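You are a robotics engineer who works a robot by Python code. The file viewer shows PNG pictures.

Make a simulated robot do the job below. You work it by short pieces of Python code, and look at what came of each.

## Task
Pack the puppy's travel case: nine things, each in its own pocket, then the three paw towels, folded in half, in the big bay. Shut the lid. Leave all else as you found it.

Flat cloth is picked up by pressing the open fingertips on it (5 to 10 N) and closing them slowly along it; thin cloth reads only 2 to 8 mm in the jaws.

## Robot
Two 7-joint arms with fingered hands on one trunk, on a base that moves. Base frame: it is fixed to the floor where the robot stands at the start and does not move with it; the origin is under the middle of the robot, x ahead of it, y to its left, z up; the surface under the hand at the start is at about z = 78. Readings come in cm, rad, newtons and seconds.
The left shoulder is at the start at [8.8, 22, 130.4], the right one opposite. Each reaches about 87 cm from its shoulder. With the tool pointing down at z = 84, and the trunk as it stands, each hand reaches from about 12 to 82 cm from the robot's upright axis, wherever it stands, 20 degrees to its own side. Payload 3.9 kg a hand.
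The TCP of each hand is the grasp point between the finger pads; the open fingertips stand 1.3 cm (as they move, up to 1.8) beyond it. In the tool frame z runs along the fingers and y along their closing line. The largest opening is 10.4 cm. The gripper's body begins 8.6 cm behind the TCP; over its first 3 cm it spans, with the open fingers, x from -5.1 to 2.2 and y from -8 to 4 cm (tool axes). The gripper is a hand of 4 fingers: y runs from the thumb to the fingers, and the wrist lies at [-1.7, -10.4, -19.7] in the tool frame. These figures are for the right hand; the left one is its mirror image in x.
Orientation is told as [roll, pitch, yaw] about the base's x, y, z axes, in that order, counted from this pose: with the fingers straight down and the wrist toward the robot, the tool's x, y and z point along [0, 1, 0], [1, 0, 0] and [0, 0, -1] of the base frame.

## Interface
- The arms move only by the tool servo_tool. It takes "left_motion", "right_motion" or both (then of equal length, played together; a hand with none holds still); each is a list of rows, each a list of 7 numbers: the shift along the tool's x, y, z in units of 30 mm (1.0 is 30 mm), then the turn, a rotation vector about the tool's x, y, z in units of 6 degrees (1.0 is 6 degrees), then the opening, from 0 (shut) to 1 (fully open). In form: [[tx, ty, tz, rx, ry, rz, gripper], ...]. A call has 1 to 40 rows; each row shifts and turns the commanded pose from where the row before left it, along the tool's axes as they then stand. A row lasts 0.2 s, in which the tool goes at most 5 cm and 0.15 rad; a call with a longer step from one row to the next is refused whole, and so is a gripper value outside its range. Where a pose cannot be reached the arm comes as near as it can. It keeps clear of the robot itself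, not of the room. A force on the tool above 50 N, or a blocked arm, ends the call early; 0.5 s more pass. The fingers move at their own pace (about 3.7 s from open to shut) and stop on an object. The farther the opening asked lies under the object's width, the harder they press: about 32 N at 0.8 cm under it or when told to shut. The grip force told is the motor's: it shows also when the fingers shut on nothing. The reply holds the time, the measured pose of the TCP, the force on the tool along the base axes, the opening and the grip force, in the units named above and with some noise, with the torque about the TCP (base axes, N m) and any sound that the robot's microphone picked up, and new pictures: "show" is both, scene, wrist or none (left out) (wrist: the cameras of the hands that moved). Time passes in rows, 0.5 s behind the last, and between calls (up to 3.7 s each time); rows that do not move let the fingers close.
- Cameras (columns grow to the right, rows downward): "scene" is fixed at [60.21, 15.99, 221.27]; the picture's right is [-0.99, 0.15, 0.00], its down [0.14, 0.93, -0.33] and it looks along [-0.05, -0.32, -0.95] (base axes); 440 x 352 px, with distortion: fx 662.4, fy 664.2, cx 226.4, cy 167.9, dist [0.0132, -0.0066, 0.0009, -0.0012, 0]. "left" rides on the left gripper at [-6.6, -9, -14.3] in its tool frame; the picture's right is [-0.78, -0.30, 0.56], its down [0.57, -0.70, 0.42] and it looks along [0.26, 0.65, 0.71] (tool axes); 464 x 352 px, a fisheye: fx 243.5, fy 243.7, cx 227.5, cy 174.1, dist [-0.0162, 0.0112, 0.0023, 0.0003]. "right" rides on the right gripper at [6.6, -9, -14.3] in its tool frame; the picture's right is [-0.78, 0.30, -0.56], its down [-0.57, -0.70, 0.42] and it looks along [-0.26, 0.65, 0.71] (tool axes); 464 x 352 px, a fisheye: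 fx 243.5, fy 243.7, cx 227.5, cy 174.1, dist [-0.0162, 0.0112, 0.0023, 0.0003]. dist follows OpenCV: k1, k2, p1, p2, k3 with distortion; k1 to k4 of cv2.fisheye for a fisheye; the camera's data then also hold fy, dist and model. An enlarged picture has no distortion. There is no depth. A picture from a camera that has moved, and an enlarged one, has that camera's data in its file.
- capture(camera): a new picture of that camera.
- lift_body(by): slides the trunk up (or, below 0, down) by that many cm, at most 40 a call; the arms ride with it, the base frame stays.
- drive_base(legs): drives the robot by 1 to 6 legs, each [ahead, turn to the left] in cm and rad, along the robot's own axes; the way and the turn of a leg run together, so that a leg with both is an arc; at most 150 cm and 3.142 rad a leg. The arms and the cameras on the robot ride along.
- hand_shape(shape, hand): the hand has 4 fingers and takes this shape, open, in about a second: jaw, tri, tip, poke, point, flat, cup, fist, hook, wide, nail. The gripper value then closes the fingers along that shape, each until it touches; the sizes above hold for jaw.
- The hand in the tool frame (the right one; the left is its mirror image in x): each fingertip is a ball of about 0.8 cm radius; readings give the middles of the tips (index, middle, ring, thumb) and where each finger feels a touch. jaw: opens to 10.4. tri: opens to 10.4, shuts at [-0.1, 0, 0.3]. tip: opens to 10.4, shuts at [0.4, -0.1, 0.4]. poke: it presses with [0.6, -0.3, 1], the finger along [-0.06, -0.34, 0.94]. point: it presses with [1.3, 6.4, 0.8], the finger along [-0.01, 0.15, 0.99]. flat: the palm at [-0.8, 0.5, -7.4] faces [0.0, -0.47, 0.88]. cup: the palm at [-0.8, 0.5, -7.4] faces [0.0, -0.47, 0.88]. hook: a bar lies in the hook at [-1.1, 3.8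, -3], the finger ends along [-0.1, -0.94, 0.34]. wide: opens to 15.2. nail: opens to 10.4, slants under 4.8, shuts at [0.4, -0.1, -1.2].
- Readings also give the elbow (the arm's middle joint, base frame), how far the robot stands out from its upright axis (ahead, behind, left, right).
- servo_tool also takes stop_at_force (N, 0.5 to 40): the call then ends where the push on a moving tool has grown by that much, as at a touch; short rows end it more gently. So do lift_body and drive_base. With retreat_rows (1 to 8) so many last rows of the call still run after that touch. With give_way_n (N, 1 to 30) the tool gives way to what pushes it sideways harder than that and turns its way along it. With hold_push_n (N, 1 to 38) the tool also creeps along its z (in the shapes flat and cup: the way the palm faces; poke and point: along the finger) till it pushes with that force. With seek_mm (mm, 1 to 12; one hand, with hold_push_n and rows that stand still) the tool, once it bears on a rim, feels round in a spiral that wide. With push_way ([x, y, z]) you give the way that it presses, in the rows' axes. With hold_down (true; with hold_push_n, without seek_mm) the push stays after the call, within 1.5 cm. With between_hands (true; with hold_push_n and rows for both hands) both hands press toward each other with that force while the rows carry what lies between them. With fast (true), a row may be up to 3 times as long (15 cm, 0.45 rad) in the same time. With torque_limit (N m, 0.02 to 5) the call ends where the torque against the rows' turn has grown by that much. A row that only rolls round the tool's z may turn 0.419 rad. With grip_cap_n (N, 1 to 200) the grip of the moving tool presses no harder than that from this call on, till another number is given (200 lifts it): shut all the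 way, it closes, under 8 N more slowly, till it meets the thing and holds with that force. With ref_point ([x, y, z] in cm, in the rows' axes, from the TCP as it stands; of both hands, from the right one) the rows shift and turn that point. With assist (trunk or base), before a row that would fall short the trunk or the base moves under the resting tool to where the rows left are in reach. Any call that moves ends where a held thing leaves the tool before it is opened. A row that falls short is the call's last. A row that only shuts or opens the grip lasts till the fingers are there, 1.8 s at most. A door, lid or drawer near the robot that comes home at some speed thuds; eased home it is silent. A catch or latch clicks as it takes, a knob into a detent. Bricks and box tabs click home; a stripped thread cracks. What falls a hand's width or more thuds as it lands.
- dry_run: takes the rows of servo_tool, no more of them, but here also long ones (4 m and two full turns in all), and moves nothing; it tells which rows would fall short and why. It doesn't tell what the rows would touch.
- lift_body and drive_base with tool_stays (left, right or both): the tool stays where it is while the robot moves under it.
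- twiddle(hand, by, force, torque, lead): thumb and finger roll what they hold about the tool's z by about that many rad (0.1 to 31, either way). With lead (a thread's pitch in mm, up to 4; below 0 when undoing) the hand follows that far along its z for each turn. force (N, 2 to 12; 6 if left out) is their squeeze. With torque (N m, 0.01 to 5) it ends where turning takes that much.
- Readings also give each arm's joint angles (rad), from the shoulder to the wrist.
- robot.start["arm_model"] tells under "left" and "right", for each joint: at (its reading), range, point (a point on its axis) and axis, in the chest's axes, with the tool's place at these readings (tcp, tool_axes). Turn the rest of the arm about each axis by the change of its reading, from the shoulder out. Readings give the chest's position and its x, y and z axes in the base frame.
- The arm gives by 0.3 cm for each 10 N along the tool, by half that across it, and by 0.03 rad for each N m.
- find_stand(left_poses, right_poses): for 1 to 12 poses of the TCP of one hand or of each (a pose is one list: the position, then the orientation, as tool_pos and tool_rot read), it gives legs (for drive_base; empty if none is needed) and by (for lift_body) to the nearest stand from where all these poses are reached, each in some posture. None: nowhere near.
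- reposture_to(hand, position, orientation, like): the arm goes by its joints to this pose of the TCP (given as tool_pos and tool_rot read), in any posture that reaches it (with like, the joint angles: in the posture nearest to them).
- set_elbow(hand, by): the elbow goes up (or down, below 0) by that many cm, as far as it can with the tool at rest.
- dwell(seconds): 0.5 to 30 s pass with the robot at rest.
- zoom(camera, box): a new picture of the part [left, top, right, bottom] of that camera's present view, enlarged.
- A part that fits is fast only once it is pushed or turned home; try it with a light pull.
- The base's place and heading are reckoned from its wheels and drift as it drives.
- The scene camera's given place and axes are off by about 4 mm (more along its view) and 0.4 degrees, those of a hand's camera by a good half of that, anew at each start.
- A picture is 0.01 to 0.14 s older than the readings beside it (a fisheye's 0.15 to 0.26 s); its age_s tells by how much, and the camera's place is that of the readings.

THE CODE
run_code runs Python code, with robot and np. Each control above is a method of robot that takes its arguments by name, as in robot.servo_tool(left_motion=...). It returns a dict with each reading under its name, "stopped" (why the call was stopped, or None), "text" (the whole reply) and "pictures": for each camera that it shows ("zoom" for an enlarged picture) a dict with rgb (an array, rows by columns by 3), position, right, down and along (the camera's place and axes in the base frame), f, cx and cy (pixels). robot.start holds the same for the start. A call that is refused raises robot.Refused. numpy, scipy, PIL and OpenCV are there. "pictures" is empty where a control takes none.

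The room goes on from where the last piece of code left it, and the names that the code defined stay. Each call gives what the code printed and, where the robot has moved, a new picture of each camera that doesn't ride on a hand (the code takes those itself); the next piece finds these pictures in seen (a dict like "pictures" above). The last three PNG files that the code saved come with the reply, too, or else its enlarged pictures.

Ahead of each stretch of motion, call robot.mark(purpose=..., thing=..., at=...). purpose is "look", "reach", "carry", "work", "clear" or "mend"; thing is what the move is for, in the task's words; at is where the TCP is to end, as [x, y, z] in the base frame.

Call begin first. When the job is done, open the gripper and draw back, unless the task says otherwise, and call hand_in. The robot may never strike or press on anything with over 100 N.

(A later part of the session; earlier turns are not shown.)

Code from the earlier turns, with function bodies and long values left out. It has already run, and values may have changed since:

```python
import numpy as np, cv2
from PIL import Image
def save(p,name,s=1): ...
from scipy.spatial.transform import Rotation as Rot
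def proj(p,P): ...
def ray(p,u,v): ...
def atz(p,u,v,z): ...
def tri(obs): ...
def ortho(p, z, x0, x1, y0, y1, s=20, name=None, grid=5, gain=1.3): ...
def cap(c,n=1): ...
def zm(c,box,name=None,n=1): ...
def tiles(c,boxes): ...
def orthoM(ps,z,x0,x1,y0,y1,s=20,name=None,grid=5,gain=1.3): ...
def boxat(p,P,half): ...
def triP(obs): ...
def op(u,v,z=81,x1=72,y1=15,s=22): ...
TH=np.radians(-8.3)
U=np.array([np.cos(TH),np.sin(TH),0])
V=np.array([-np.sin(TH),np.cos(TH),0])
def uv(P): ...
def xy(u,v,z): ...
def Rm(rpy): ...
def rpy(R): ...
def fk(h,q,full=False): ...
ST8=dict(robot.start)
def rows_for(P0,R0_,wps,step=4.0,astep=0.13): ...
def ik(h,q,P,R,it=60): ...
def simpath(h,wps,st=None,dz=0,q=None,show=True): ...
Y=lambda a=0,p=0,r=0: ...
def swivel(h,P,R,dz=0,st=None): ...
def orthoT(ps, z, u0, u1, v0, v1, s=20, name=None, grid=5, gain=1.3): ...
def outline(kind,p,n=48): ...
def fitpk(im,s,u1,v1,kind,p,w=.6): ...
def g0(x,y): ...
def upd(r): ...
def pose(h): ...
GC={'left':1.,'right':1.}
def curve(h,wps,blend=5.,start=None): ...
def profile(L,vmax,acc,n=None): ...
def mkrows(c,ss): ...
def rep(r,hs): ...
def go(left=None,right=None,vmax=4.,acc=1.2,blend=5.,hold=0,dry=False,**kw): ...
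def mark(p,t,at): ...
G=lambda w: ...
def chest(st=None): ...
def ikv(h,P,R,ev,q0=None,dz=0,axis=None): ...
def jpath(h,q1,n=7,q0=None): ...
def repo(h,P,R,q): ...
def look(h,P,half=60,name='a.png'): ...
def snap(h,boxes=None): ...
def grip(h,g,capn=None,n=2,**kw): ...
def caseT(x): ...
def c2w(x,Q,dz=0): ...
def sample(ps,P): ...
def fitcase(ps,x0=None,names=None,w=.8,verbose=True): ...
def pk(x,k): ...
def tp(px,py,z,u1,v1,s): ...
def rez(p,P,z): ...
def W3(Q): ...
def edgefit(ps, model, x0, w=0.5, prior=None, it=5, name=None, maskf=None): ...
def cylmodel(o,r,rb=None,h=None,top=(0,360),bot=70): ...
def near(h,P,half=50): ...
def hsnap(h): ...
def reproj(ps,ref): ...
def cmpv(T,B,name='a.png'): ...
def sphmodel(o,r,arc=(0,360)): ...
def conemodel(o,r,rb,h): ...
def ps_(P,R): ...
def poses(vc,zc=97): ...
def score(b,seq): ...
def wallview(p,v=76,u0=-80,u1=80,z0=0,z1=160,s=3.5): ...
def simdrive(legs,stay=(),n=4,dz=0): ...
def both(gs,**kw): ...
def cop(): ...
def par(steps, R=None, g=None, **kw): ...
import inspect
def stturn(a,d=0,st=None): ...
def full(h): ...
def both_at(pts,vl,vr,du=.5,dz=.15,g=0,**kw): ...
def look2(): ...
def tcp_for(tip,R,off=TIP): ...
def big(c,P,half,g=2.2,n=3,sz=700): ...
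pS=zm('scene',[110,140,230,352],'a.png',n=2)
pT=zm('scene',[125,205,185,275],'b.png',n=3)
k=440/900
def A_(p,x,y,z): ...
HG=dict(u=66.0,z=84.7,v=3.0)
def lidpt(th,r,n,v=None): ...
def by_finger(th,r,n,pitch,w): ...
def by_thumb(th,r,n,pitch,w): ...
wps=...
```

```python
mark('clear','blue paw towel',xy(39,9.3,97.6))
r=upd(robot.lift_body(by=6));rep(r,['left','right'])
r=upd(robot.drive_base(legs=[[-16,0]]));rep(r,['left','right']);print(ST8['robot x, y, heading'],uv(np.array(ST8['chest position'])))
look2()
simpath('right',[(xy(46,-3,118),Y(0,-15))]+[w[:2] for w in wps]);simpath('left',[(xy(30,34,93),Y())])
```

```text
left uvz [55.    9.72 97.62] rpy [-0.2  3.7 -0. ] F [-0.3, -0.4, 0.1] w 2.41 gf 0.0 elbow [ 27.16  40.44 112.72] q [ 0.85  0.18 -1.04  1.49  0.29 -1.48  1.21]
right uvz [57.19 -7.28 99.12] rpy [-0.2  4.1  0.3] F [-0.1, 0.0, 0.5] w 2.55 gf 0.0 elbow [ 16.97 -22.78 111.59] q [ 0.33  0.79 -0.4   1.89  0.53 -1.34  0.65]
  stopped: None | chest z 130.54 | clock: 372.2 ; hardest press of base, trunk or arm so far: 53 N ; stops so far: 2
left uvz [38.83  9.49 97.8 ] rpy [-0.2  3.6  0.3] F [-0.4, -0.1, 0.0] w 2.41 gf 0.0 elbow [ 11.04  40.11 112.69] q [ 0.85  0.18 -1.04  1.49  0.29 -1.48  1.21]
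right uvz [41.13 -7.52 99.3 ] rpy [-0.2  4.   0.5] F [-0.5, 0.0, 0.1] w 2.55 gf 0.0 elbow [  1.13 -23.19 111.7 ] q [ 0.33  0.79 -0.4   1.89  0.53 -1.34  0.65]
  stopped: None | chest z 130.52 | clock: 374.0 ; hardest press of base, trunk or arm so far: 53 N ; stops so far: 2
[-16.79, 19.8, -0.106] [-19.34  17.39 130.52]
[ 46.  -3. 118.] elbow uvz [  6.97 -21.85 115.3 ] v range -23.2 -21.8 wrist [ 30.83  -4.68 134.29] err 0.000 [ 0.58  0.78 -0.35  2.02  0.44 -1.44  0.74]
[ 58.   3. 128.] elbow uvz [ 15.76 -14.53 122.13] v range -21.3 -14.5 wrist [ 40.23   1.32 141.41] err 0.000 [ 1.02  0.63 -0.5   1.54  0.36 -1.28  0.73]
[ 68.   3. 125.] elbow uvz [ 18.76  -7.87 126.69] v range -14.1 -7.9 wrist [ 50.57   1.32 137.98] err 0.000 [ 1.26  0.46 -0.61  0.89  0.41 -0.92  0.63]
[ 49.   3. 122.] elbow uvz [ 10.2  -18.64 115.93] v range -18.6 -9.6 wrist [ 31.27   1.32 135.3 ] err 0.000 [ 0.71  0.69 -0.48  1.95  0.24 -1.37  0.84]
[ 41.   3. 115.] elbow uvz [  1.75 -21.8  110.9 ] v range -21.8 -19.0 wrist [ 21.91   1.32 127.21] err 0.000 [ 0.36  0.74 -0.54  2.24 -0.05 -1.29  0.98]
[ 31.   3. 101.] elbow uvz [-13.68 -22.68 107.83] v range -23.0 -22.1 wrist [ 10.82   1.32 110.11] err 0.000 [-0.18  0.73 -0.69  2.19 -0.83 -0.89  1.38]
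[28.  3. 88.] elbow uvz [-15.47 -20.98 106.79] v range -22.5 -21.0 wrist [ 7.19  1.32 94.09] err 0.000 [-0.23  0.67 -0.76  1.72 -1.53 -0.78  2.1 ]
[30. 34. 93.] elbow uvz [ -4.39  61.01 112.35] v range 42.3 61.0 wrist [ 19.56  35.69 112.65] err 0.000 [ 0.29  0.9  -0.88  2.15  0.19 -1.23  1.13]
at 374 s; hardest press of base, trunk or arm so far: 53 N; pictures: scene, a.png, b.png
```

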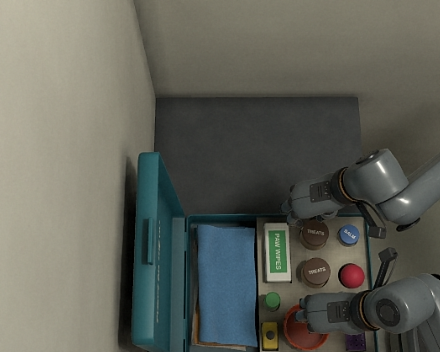

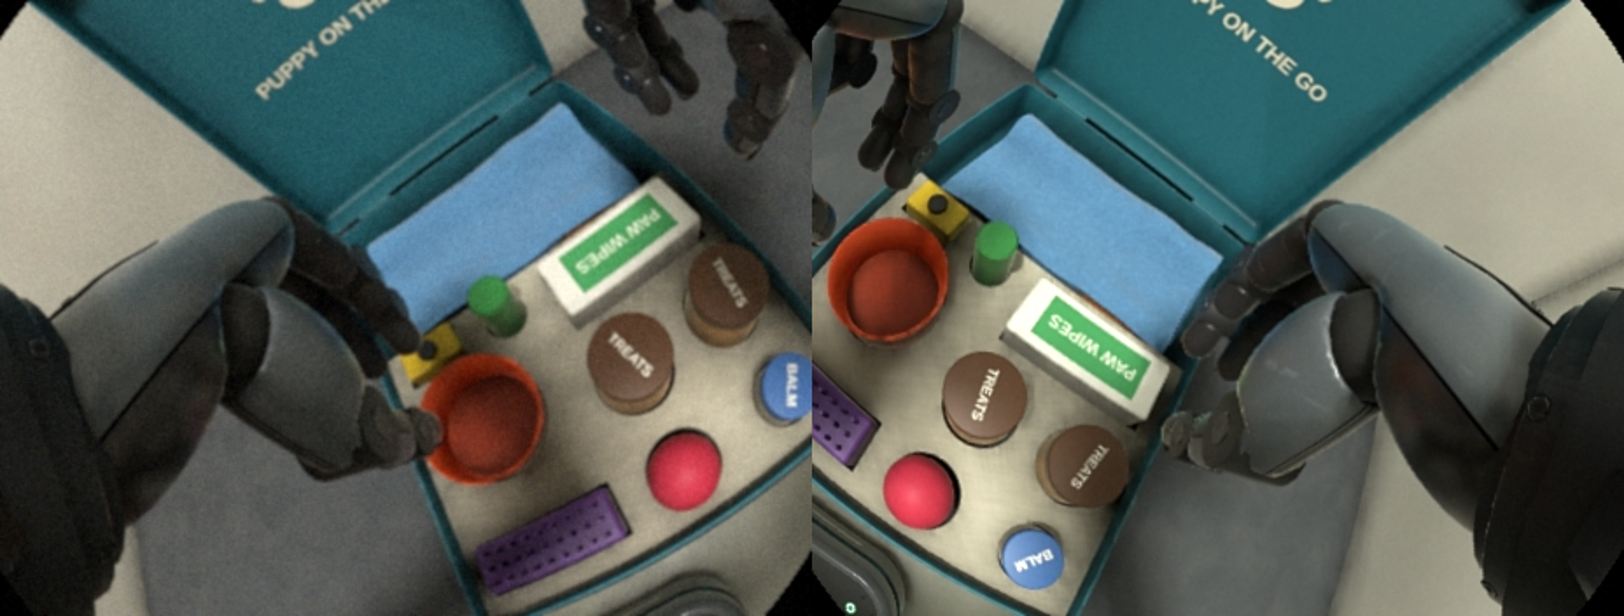

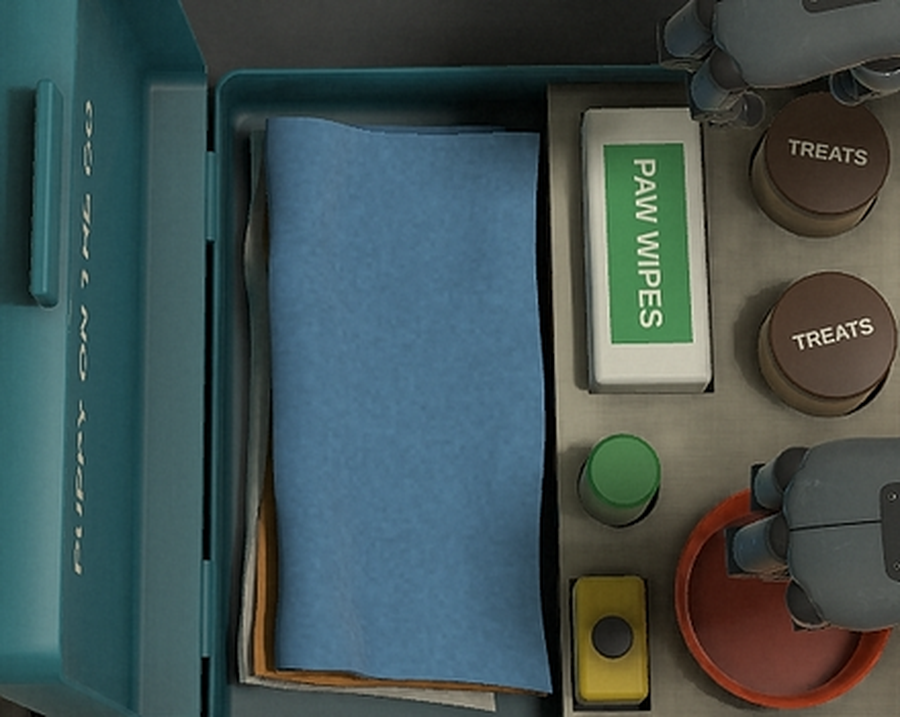

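```python
FR10=hsnap('right');orthoT(FR10,84.5,24,72,-20,22,20,'a.png',gain=1.6)
mark('reach','lid',by_finger(-3,40.5,2.1,-25,2.2)[0])
r=upd(robot.hand_shape(shape='jaw',hand='right'));GC['right']=1.
r=go(left=[(xy(33,31,96),Y(0),G(2.6))],right=[(xy(47,-2.5,119),Y(0,-16),G(3)),(xy(62.5,3,129.5),Y(0,-25),G(3))],vmax=4.2,acc=.9,blend=8)
print(ST8['right_fingertips'])
pR=cap('right');save(pR,'b.png',2);zm('scene',[110,140,230,352],'c.png')
```

```text
left uvz [32.96 31.05 96.04] rpy [-0.2  0.   0.1] F [0.0, 0.2, 0.1] w 2.41 gf 0.0 elbow [ -0.76  58.52 111.48] q [ 0.4   0.79 -0.86  2.1   0.25 -1.34  1.1 ]
right uvz [ 62.39   3.02 129.59] rpy [ -0.1 -24.9  -0. ] F [-0.1, 0.2, 0.6] w 3.07 gf 0.1 elbow [ 17.79 -11.65 124.79] q [ 1.16  0.56 -0.51  1.29  0.38 -1.19  0.66]
  stopped: None | chest z 130.48 | clock: 378.2 ; left joints allow a turn about the tool's z of: [4.189, -1.222] ; right joints allow a turn about the tool's z of: [1.222, -1.222] ; hardest press of base, trunk or arm so far: 53 N ; stops so far: 2
[[0.93, 2.27, 0.43], [-1.05, 2.33, 0.41], [-3.07, 2.31, -0.05], [-0.04, -2.39, 0.29]]
at 378 s; hardest press of base, trunk or arm so far: 53 N; pictures: scene, a.png, b.png, c.png
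```

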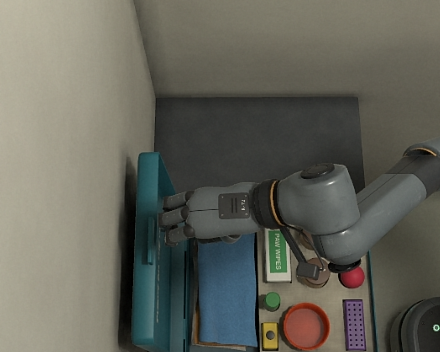

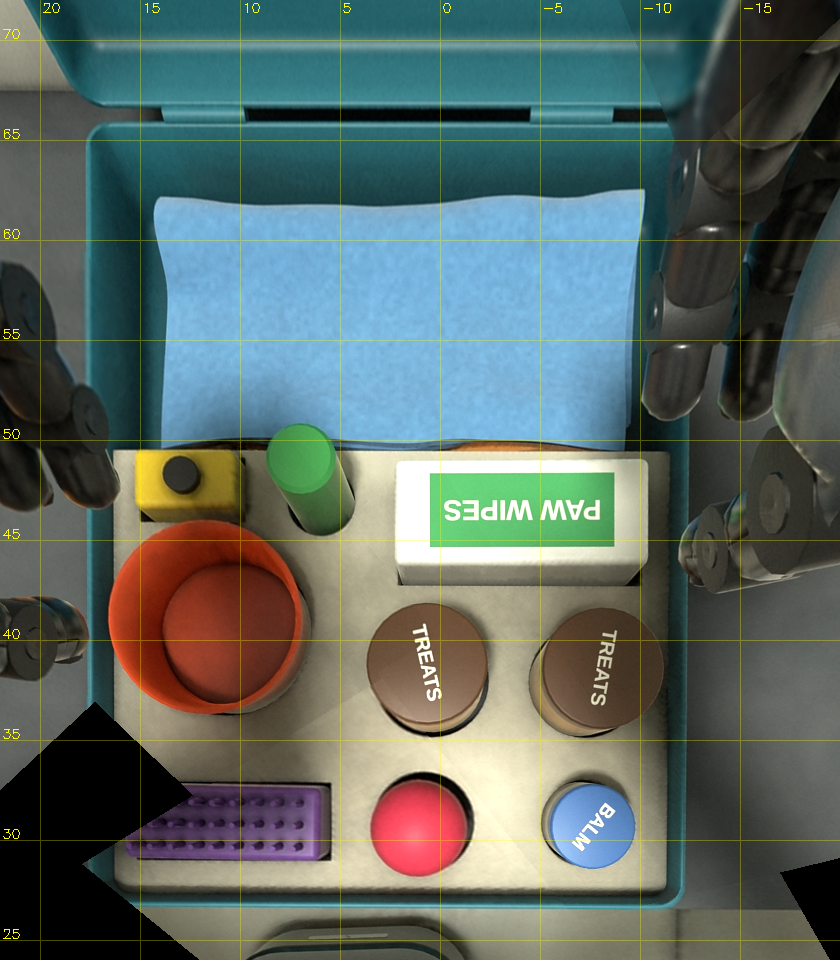

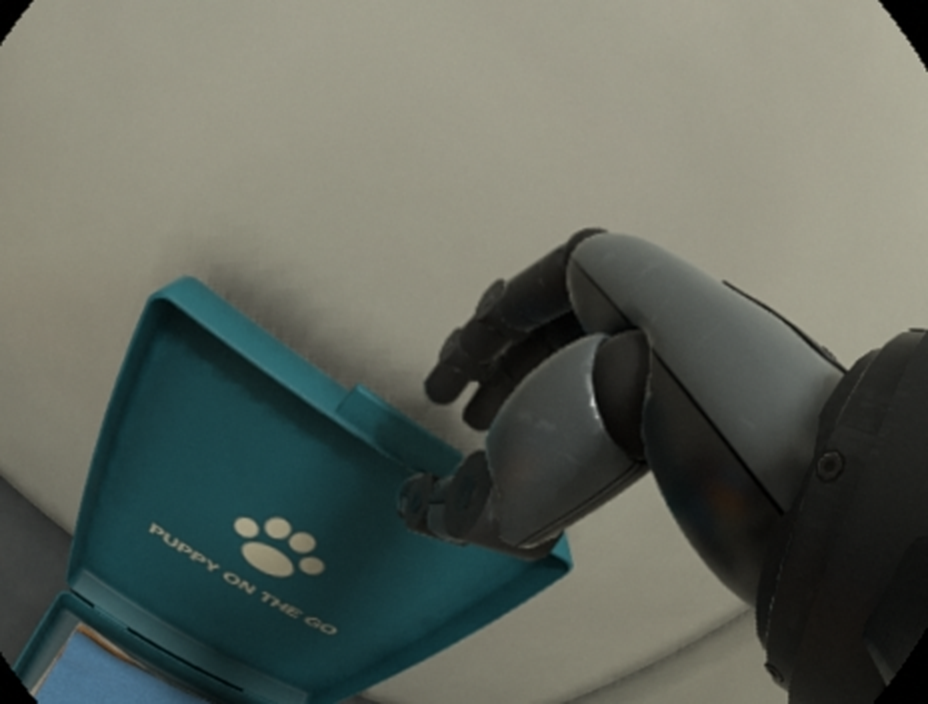

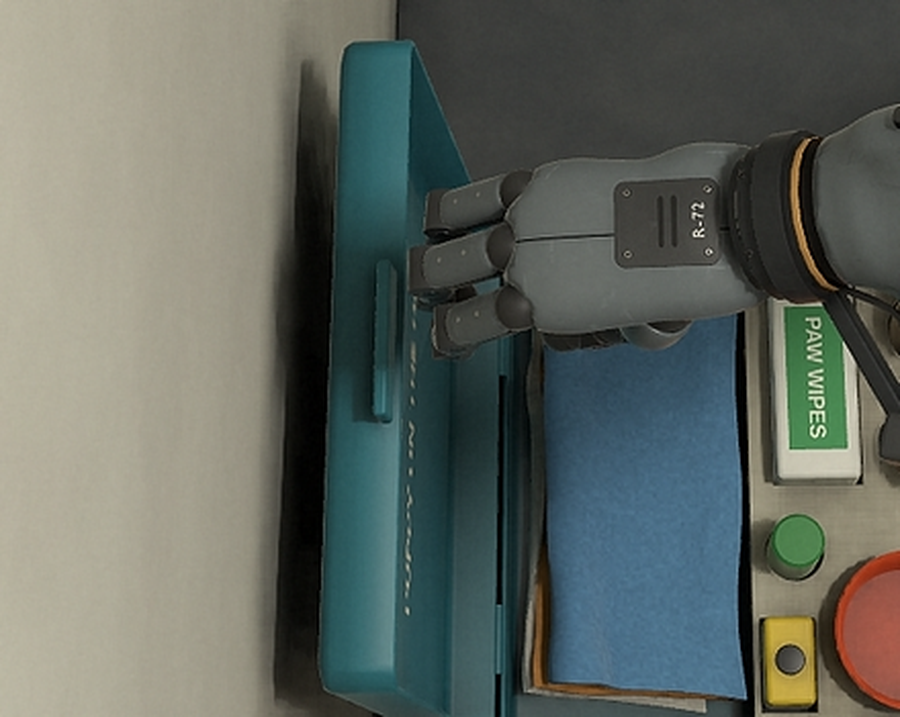

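```python
def orthoV(ps,u,v0,v1,z0,z1,s=25,name=None,gain=1.6,grid=2,lean=0,zref=124):
    H=int((z1-z0)*s);W=int((v1-v0)*s);vv,uu=np.mgrid[0:H,0:W];zz=z1-(vv.reshape(-1,1)+.5)/s
    P=(u+lean*(zz-zref))*U+(v1-(uu.reshape(-1,1)+.5)/s)*V+zz*np.array([0,0,1.]);im=np.zeros((H,W,3),np.uint8)
    for p in ps:
        q=proj(p,P).reshape(H,W,2).astype(np.float32);h,w=p['rgb'].shape[:2]
        ok=(q[...,0]>1)&(q[...,0]<w-2)&(q[...,1]>1)&(q[...,1]<h-2)&(((P-p['position'])@p['along']).reshape(H,W)>0)
        t=cv2.remap(p['rgb'],q[...,0],q[...,1],cv2.INTER_CUBIC);im[ok]=t[ok]
    im=np.clip(im*float(gain),0,255).astype(np.uint8);ov=im.copy()
    for x in np.arange(np.ceil(z0/grid)*grid,z1,grid):
        y=int(round((z1-x)*s));cv2.line(ov,(0,y),(W,y),(255,255,0),1)
        for o in(im,ov):cv2.putText(o,'%g'%x,(2,y-2),0,.45,(255,255,0),1)
    for y in np.arange(np.ceil(v0/grid)*grid,v1,grid):
        x=int(round((v1-y)*s));cv2.line(ov,(x,0),(x,H),(255,255,0),1)
        for o in(im,ov):cv2.putText(o,'%g'%y,(x+2,12),0,.45,(255,255,0),1)
    im=cv2.addWeighted(im,.7,ov,.3,0)
    if name:Image.fromarray(im).save(name)
    return im
FR11=[pR]+tiles('right',[[55,120,145,210],[145,165,235,255],[235,230,325,320],[10,250,110,350]])
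orthoV(FR11,68.3,-16,22,116,130,36,'a.png')
orthoV(FR11,68.3,-16,22,80,130,18,'b.png',lean=.05)
print(uv(np.array(pR['position'])))
```

```text
[ 48.23   9.66 138.72]
at 378 s; hardest press of base, trunk or arm so far: 53 N; pictures: a.png, b.png
```

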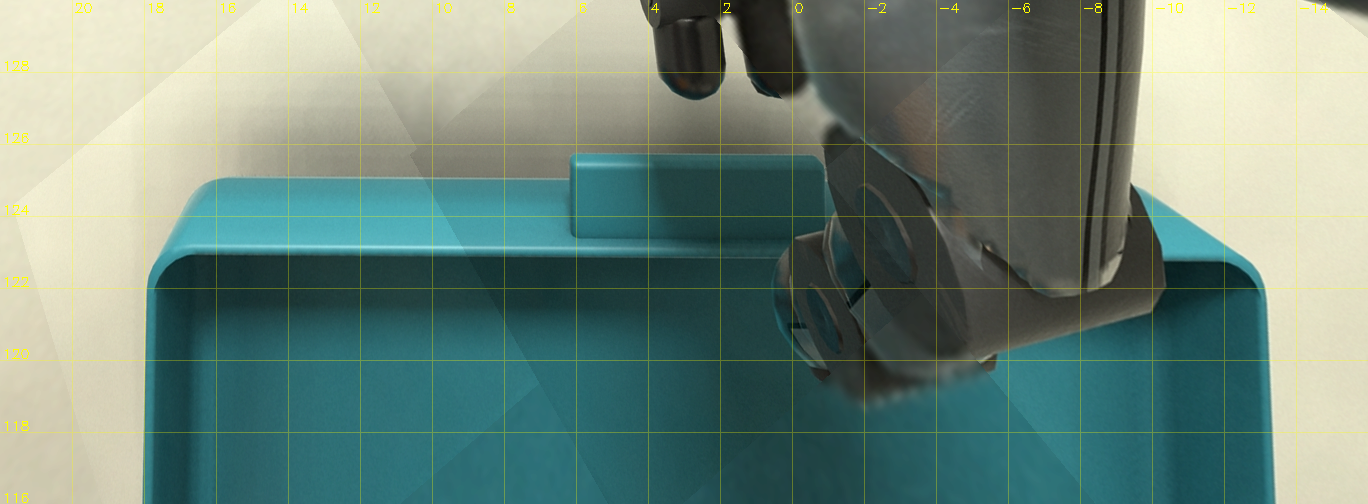

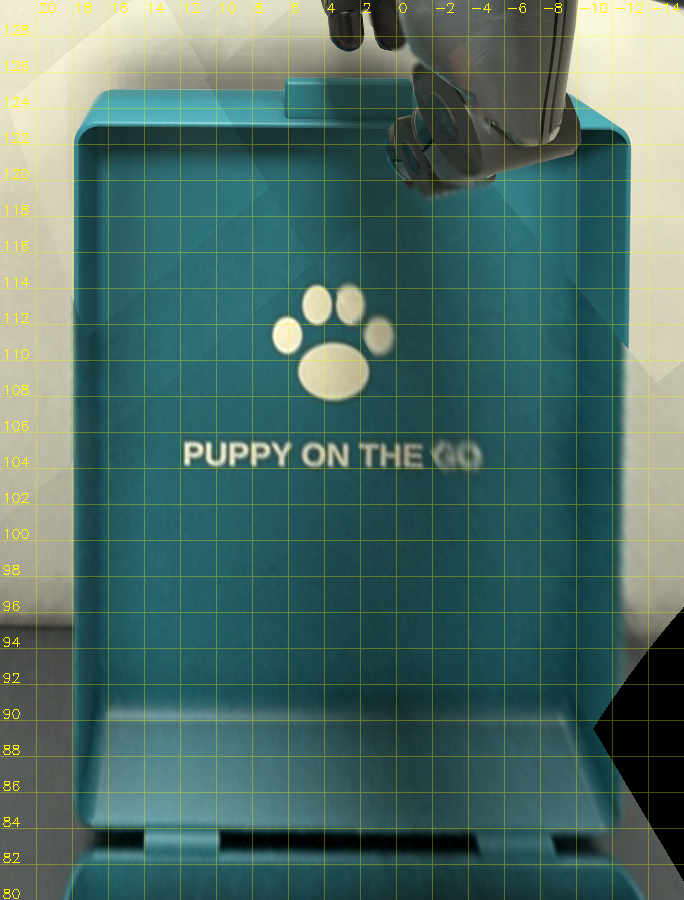

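```python
HG.update(u=65.9,z=84.4,v=3.4)
R25=Y(0,-25);w=2.4
fin=lambda P,R,w:np.array(P)-R@np.array([0,w/2+.8,.42])
Pg=fin(xy(69.8,3.4,124.85),R25,w);print(uv(Pg))
r=go(right=[(Pg+xy(0,0,3.3),R25,G(w)),(Pg,R25,G(w))],vmax=1.5,acc=.5,blend=1.5,stop_at_force=3)
print(ST8['right_fingertips'],[l for l in r['text'].split('\n') if 'touch' in l])
Image.fromarray(big('right',pose('right')[0],60,g=1.6,sz=900)).save('a.png');zm('scene',[120,195,200,275],'b.png')
```

```text
[ 67.81   3.4  124.39]
right uvz [ 67.85   3.49 124.36] rpy [ -0.1 -24.9   0.1] F [0.0, 0.4, 0.6] w 2.26 gf 0.1 elbow [ 18.8   -8.27 126.1 ] q [ 1.24  0.47 -0.6   0.95  0.39 -0.95  0.65]
  stopped: None | chest z 130.52 | clock: 382.2 ; right joints allow a turn about the tool's z of: [0.873, -0.698] ; hardest press of base, trunk or arm so far: 53 N ; stops so far: 2
[[0.82, 1.91, 0.4], [-1.1, 2.07, 0.4], [-3.06, 2.04, -0.07], [0.0, -2.11, 0.27]] []
at 382 s; hardest press of base, trunk or arm so far: 53 N; pictures: scene, a.png, b.png
```

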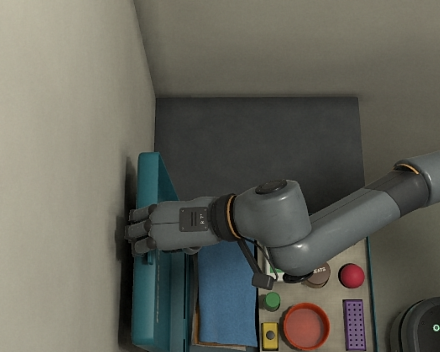

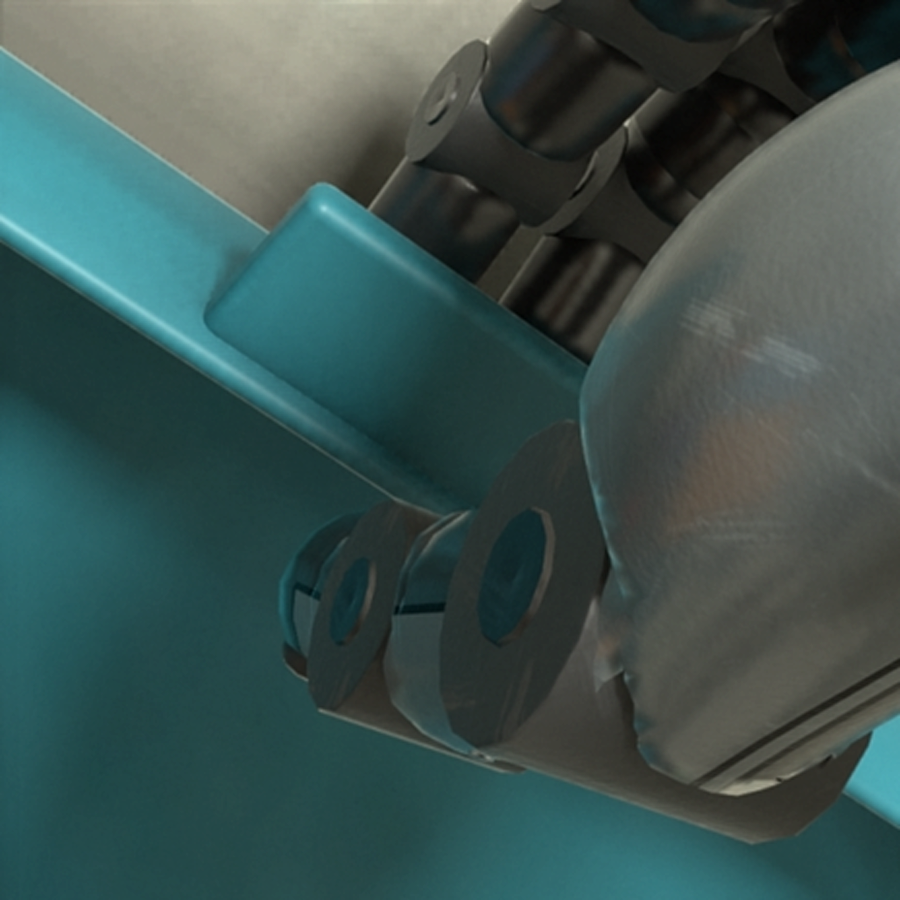

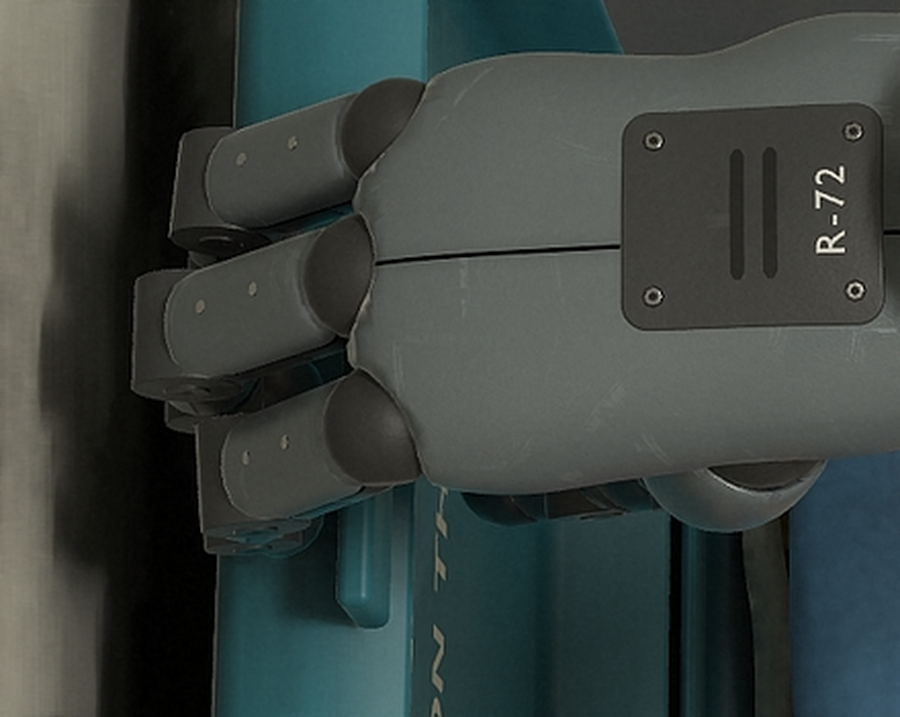

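```python
p0=cap('right');FR12=[p0,zm('right',boxat(p0,xy(68,5,124.5),45))]
a=orthoV(FR11,68.0,0,12,121,128,60,grid=1);b=orthoV(FR12,68.0,0,12,121,128,60,grid=1);Image.fromarray(np.hstack([a,b])).save('a.png')
print(uv(np.array(FR11[0]['position'])),uv(np.array(p0['position'])))
```

```text
[ 48.23   9.66 138.72] [ 53.7   10.13 133.52]
at 382 s; hardest press of base, trunk or arm so far: 53 N; pictures: a.png
```

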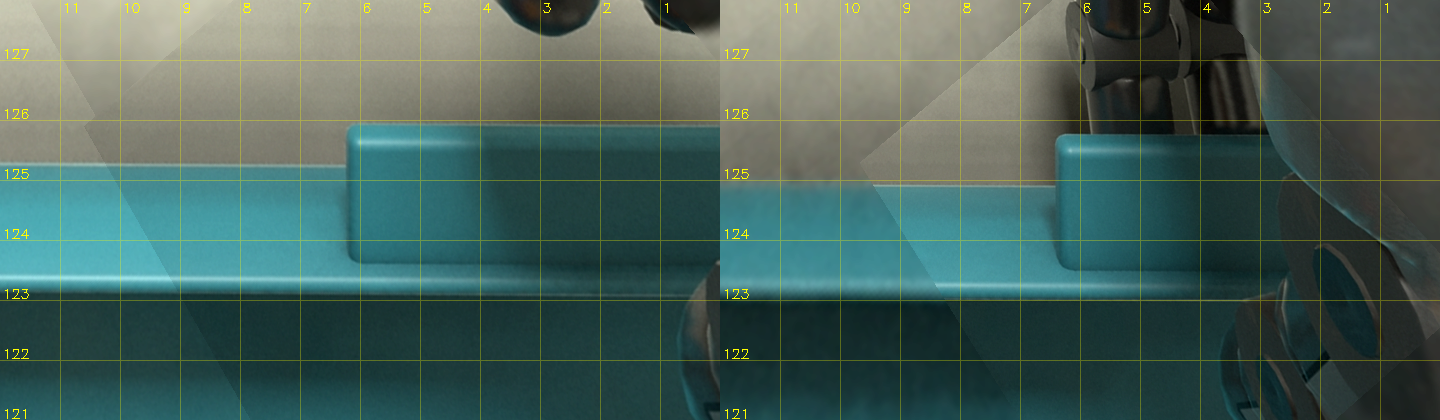

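```python
HG.update(u=65.9,z=84.3,v=3.45)
mark('work','lid',by_thumb(90,40.4,-.4,-45,7)[0])
W=[by_finger(th,40.62,1.85,-25,w) for th,w in((0,2.4),(4,2.4),(8,1.6),(12,1.6),(16,1.6),(20,1.6),(24,1.6))]
r=go(right=W,vmax=1.5,acc=.3,blend=1.4,stop_at_force=5,hold=2)
print(ST8['right_fingertips'],[l for l in r['text'].split('\n') if 'touch' in l or 'sound' in l])
Image.fromarray(big('right',pose('right')[0],60,g=1.6,sz=900)).save('a.png');zm('scene',[160,200,312,352],'b.png');save(cap('left'),'c.png',2)
```

```text
right uvz [ 59.66   3.4  124.28] rpy [  0.3 -25.2  -0.2] F [0.2, 0.4, 0.7] w 1.42 gf 0.0 elbow [ 15.55 -13.82 120.6 ] q [ 0.98  0.59 -0.52  1.48  0.3  -1.19  0.75]
  stopped: stopped in row 8 (right hand): the held thing left the tool; the commanded pose is now the measured one | chest z 130.52 | clock: 385.9 ; right_touch: [-, -, [-3.1, 0.93, -0.15], -] ; right joints allow a turn about the tool's z of: [1.571, -1.571] ; hardest press of base, trunk or arm so far: 53 N ; stops so far: 2 ; stopped in row 8 (right hand): the held thing left the tool; the commanded pose is now the measured one
[[0.81, 1.58, 0.31], [-1.07, 1.66, 0.39], [-3.16, 1.62, 0.04], [-0.05, -1.59, 0.35]] ['right_touch: [-, -, [-3.1, 0.93, -0.15], -]']
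at 386 s; hardest press of base, trunk or arm so far: 53 N; pictures: scene, a.png, b.png, c.png
```

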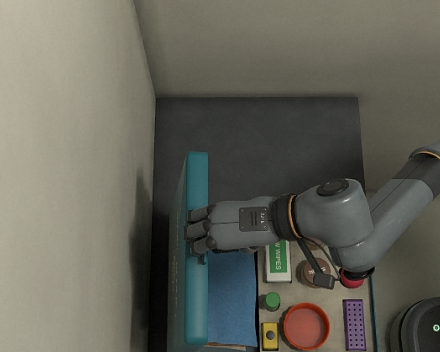

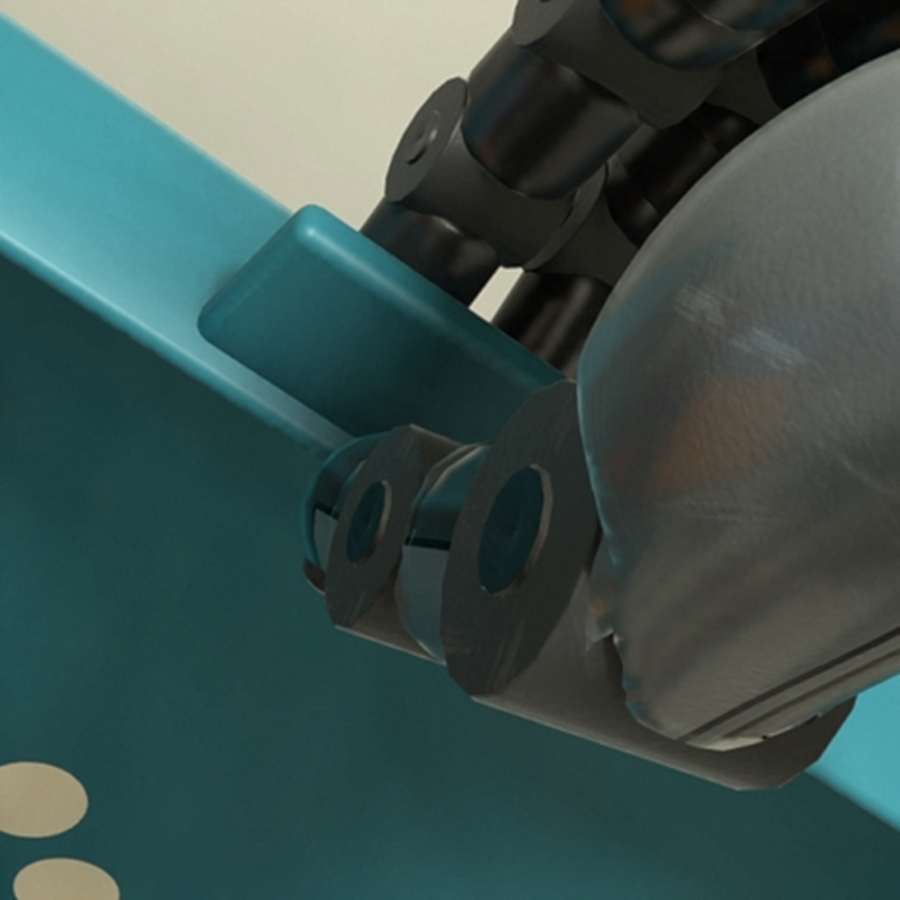

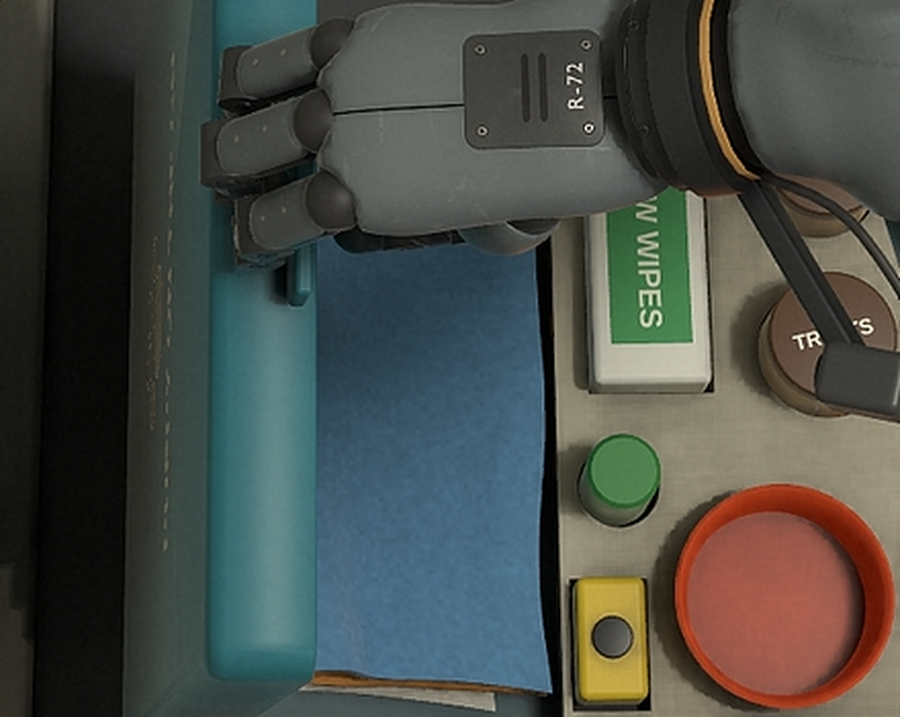

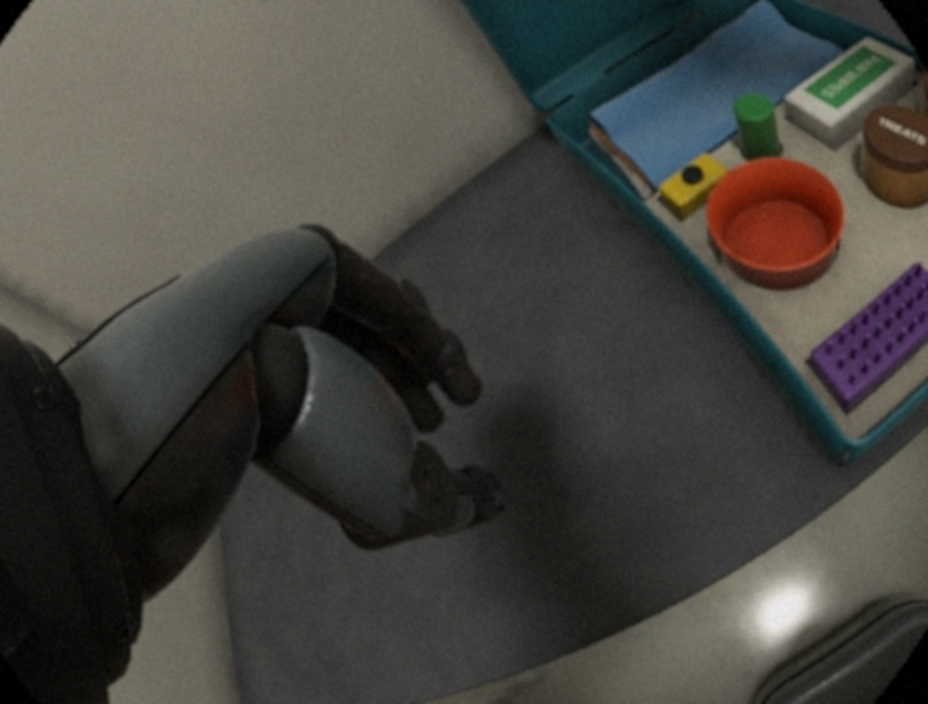

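```python
w=1.6
W=[by_finger(th,40.62,1.8,p,w) for th,p in((13,-25),(17,-25),(21,-25),(25,-26),(29,-28),(33,-30))]
r=go(right=W,vmax=1.6,acc=.4,blend=1.4,stop_at_force=5,hold=2)
print(ST8['right_fingertips'],[l for l in r['text'].split('\n') if 'touch' in l or 'sound' in l])
Image.fromarray(big('right',pose('right')[0],60,g=1.6,sz=900)).save('a.png');zm('scene',[160,200,312,352],'b.png')
```

```text
right uvz [ 43.67   3.49 118.87] rpy [ -0.1 -30.1  -0.1] F [-0.2, 0.4, 0.3] w 1.57 gf 0.1 elbow [  5.39 -20.23 112.1 ] q [ 0.49  0.7  -0.51  2.17  0.02 -1.34  0.92]
  stopped: None | chest z 130.58 | clock: 393.4 ; left_mean force: [-0.37, -0.16, -0.06] ; right_mean force: [-0.24, 0.55, 0.24] ; right_touch: [-, -, -, [-0.02, -0.87, 0.24]] ; right joints allow a turn about the tool's z of: [1.571, -4.363] ; hardest press of base, trunk or arm so far: 53 N ; stops so far: 2
[[0.81, 1.58, 0.31], [-1.07, 1.66, 0.39], [-3.16, 1.62, 0.04], [0.01, -1.68, 0.3]] ['right_touch: [-, -, -, [-0.02, -0.87, 0.24]]']
at 393 s; hardest press of base, trunk or arm so far: 53 N; pictures: scene, a.png, b.png
```

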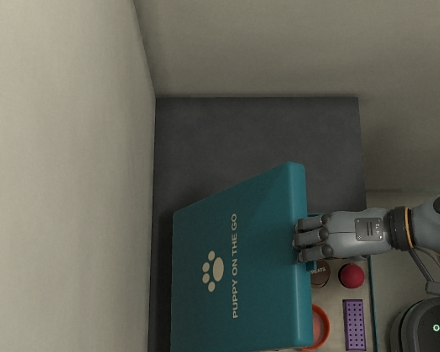

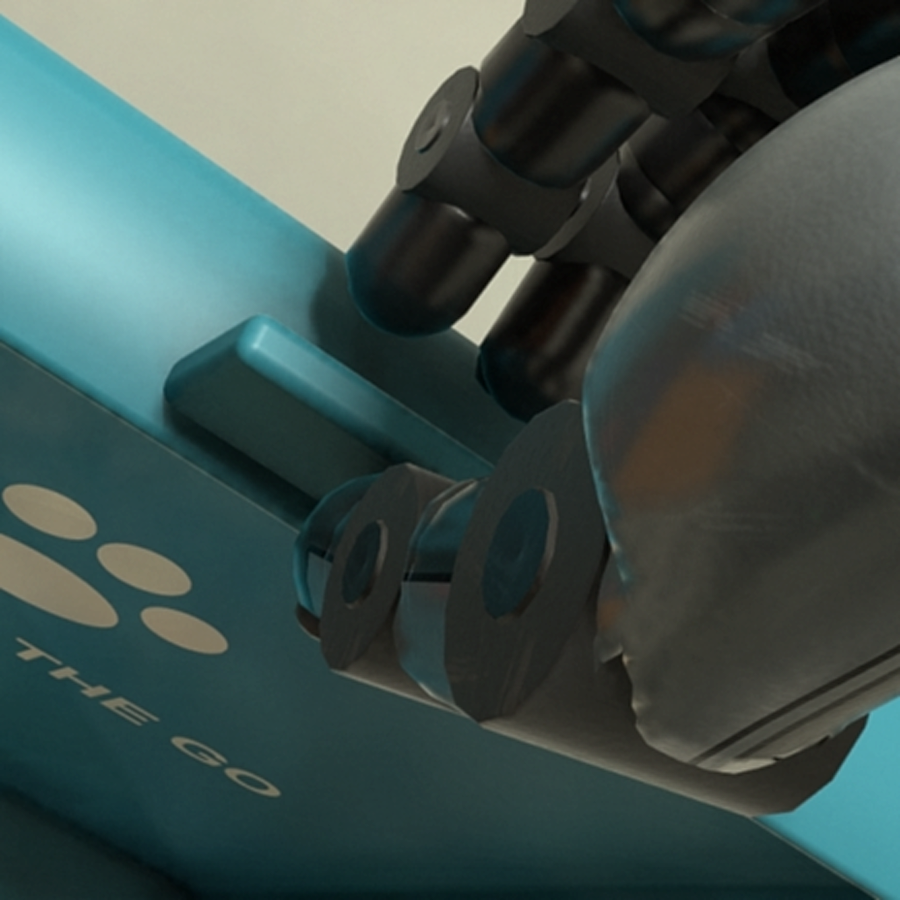

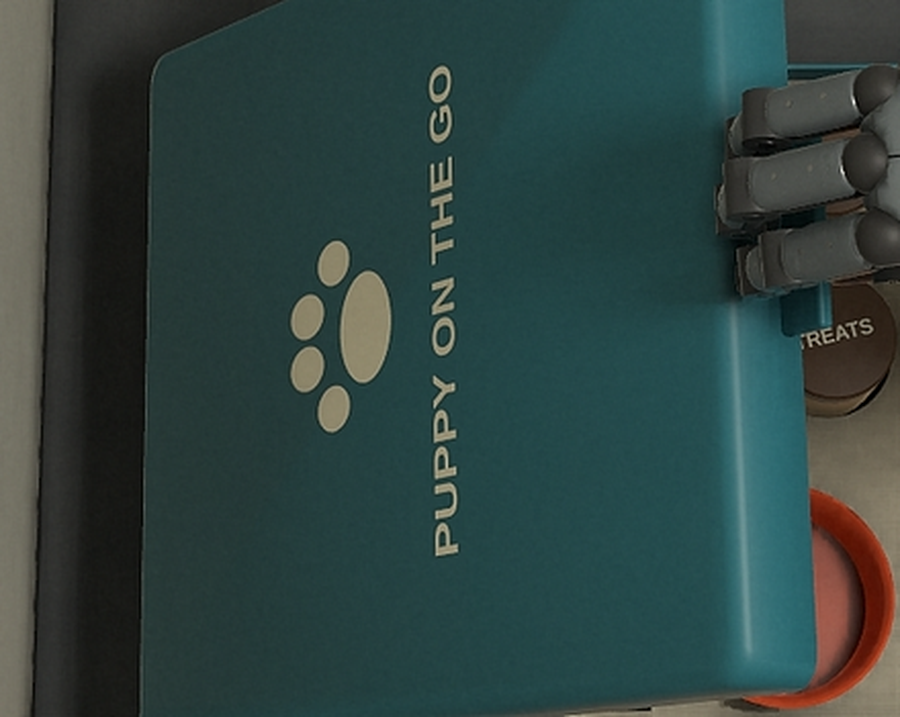

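```python
def lidstate(name='a.png'):
    P,R=pose('right');T=uv(P+R@np.array(ST8['right_fingertips'][3]));d=np.array([T[0]-HG['u'],T[2]-HG['z']]);rr=np.linalg.norm(d)
    th=np.degrees(np.arctan2(-d[0],d[1]))-np.degrees(np.arcsin(.35/rr));print('thumb',T,'r %.2f theta %.1f'%(rr,th))
    p0=cap('right');ps=[p0,zm('right',boxat(p0,lidpt(th,40,0,4.5),55),n=2)];s=70;r0,r1,v0,v1=37,44,0,10
    H=int((r1-r0)*s);Wd=int((v1-v0)*s);vv,uu=np.mgrid[0:H,0:Wd];t=np.radians(th)
    rs=r1-(vv.reshape(-1,1)+.5)/s;PP=(HG['u']-rs*np.sin(t)+.45*np.cos(t))*U+(v1-(uu.reshape(-1,1)+.5)/s)*V+(HG['z']+rs*np.cos(t)+.45*np.sin(t))*np.array([0,0,1.])
    im=np.zeros((H,Wd,3),np.uint8)
    for p in ps:
        q=proj(p,PP).reshape(H,Wd,2).astype(np.float32);h,w=p['rgb'].shape[:2];ok=(q[...,0]>1)&(q[...,0]<w-2)&(q[...,1]>1)&(q[...,1]<h-2)
        im[ok]=cv2.remap(p['rgb'],q[...,0],q[...,1],cv2.INTER_CUBIC)[ok]
    im=np.clip(im*2.2,0,255).astype(np.uint8)
    for x in range(r0,r1):y=int((r1-x)*s);cv2.line(im,(0,y),(Wd,y),(255,255,0),1);cv2.putText(im,str(x),(2,y-2),0,.5,(255,255,0),1)
    for x in range(v0,v1):y=int((v1-x)*s);cv2.line(im,(y,0),(y,H),(160,160,0),1);cv2.putText(im,str(x),(y+2,12),0,.5,(255,255,0),1)
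    Image.fromarray(im).save(name);return th,rr
lidstate()
```

```text
thumb [ 42.37   3.5  117.77] r 40.91 theta 34.6
at 393 s; hardest press of base, trunk or arm so far: 53 N; pictures: a.png
```

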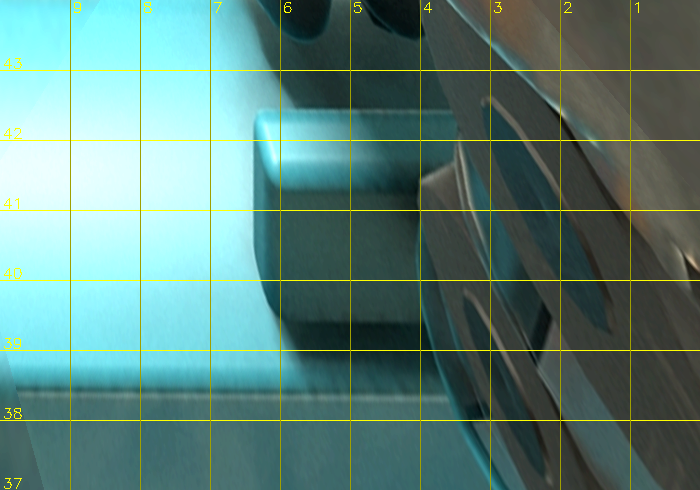

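```python
spec=[(37.5,-33,2.6),(40.5,-36,3.7),(43.5,-39,4.9),(47,-42,6),(52,-44,6),(58,-45,6),(64,-46,6),(70,-47,6),(76,-48,6),(81,-48,6)]
ths=np.r_[np.linspace(34.6,47,11)[1:],47+np.cumsum([1.7,2.2,2.6,2.8,2.8,2.8,2.8,2.8,2.8,2.8,2.6,2.2,1.7,1.0,.4])]
T_=[34.6]+[s[0] for s in spec];P,R=pose('right');rows=[];pts=[]
for th in ths:
    p=np.interp(th,T_,[-30]+[s[1] for s in spec]);w=np.interp(th,T_,[1.6]+[s[2] for s in spec]);wl=np.interp(th-1.2,T_,[1.6]+[s[2] for s in spec])
    P1,R1,_=by_thumb(th,np.interp(th,[34.6,42],[40.9,40.5]),-.35,p,wl);pts.append((P1,R1))
    rows.append([float(x) for x in [*(R.T@(P1-P)/3),*(np.degrees(Rot.from_matrix(R.T@R1).as_rotvec())/6),G(w)]]);P,R=P1,R1
print(ths[-1],robot.dry_run(right_motion=rows)['text'].split('\n')[0]);simpath('right',pts[4::5])
r=upd(robot.servo_tool(right_motion=rows));GC['right']=rows[-1][6];rep(r,['right'])
print(ST8['right_fingertips'])
Image.fromarray(big('right',pose('right')[0],70,g=1.6,sz=900)).save('b.png');save(cap('left'),'c.png',2);lidstate()
```

```text
81.0 every row is in reach
[ 41.   3. 117.] elbow uvz [  0.88 -21.44 110.04] v range -21.4 -20.4 wrist [ 20.95   1.77 126.17] err 0.000 [ 0.32  0.72 -0.55  2.24 -0.2  -1.22  1.01]
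[ 39.   3. 114.] elbow uvz [ -3.49 -22.06 108.62] v range -22.1 -21.5 wrist [ 17.66   1.77 121.95] err 0.000 [ 0.17  0.73 -0.59  2.27 -0.45 -1.09  1.11]
[ 33.   3. 108.] elbow uvz [-11.33 -22.44 107.61] v range -22.4 -22.1 wrist [ 12.17   1.77 114.18] err 0.000 [-0.1   0.72 -0.65  2.25 -0.83 -0.91  1.34]
[29.  3. 99.] elbow uvz [-16.36 -22.17 107.9 ] v range -22.4 -22.2 wrist [  7.89   1.77 104.34] err 0.000 [-0.27  0.71 -0.69  2.05 -1.29 -0.79  1.76]
[28.  3. 93.] elbow uvz [-16.37 -21.96 107.74] v range -22.2 -22.0 wrist [ 6.61  1.77 98.73] err 0.000 [-0.27  0.71 -0.74  1.9  -1.47 -0.81  1.99]
right uvz [28.14  3.41 93.36] rpy [  0.1 -48.   -0. ] F [-1.8, 0.4, -0.6] w 6.06 gf 0.0 elbow [-16.85 -21.67 107.6 ] q [-0.28  0.7  -0.72  1.9  -1.49 -0.79  1.98]
  stopped: None | chest z 130.55 | clock: 398.7 ; right_touch: [-, -, -, [0.09, -3.33, -0.63]] ; right joints allow a turn about the tool's z of: [1.571, -2.269] ; hardest press of base, trunk or arm so far: 53 N ; stops so far: 2
[[1.02, 3.69, 0.41], [-1.15, 3.79, 0.35], [-3.3, 3.67, 0.05], [0.03, -3.91, 0.31]]
thumb [25.76  3.44 90.25] r 40.58 theta 81.1
at 399 s; hardest press of base, trunk or arm so far: 53 N; pictures: scene, b.png, c.png, a.png
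```

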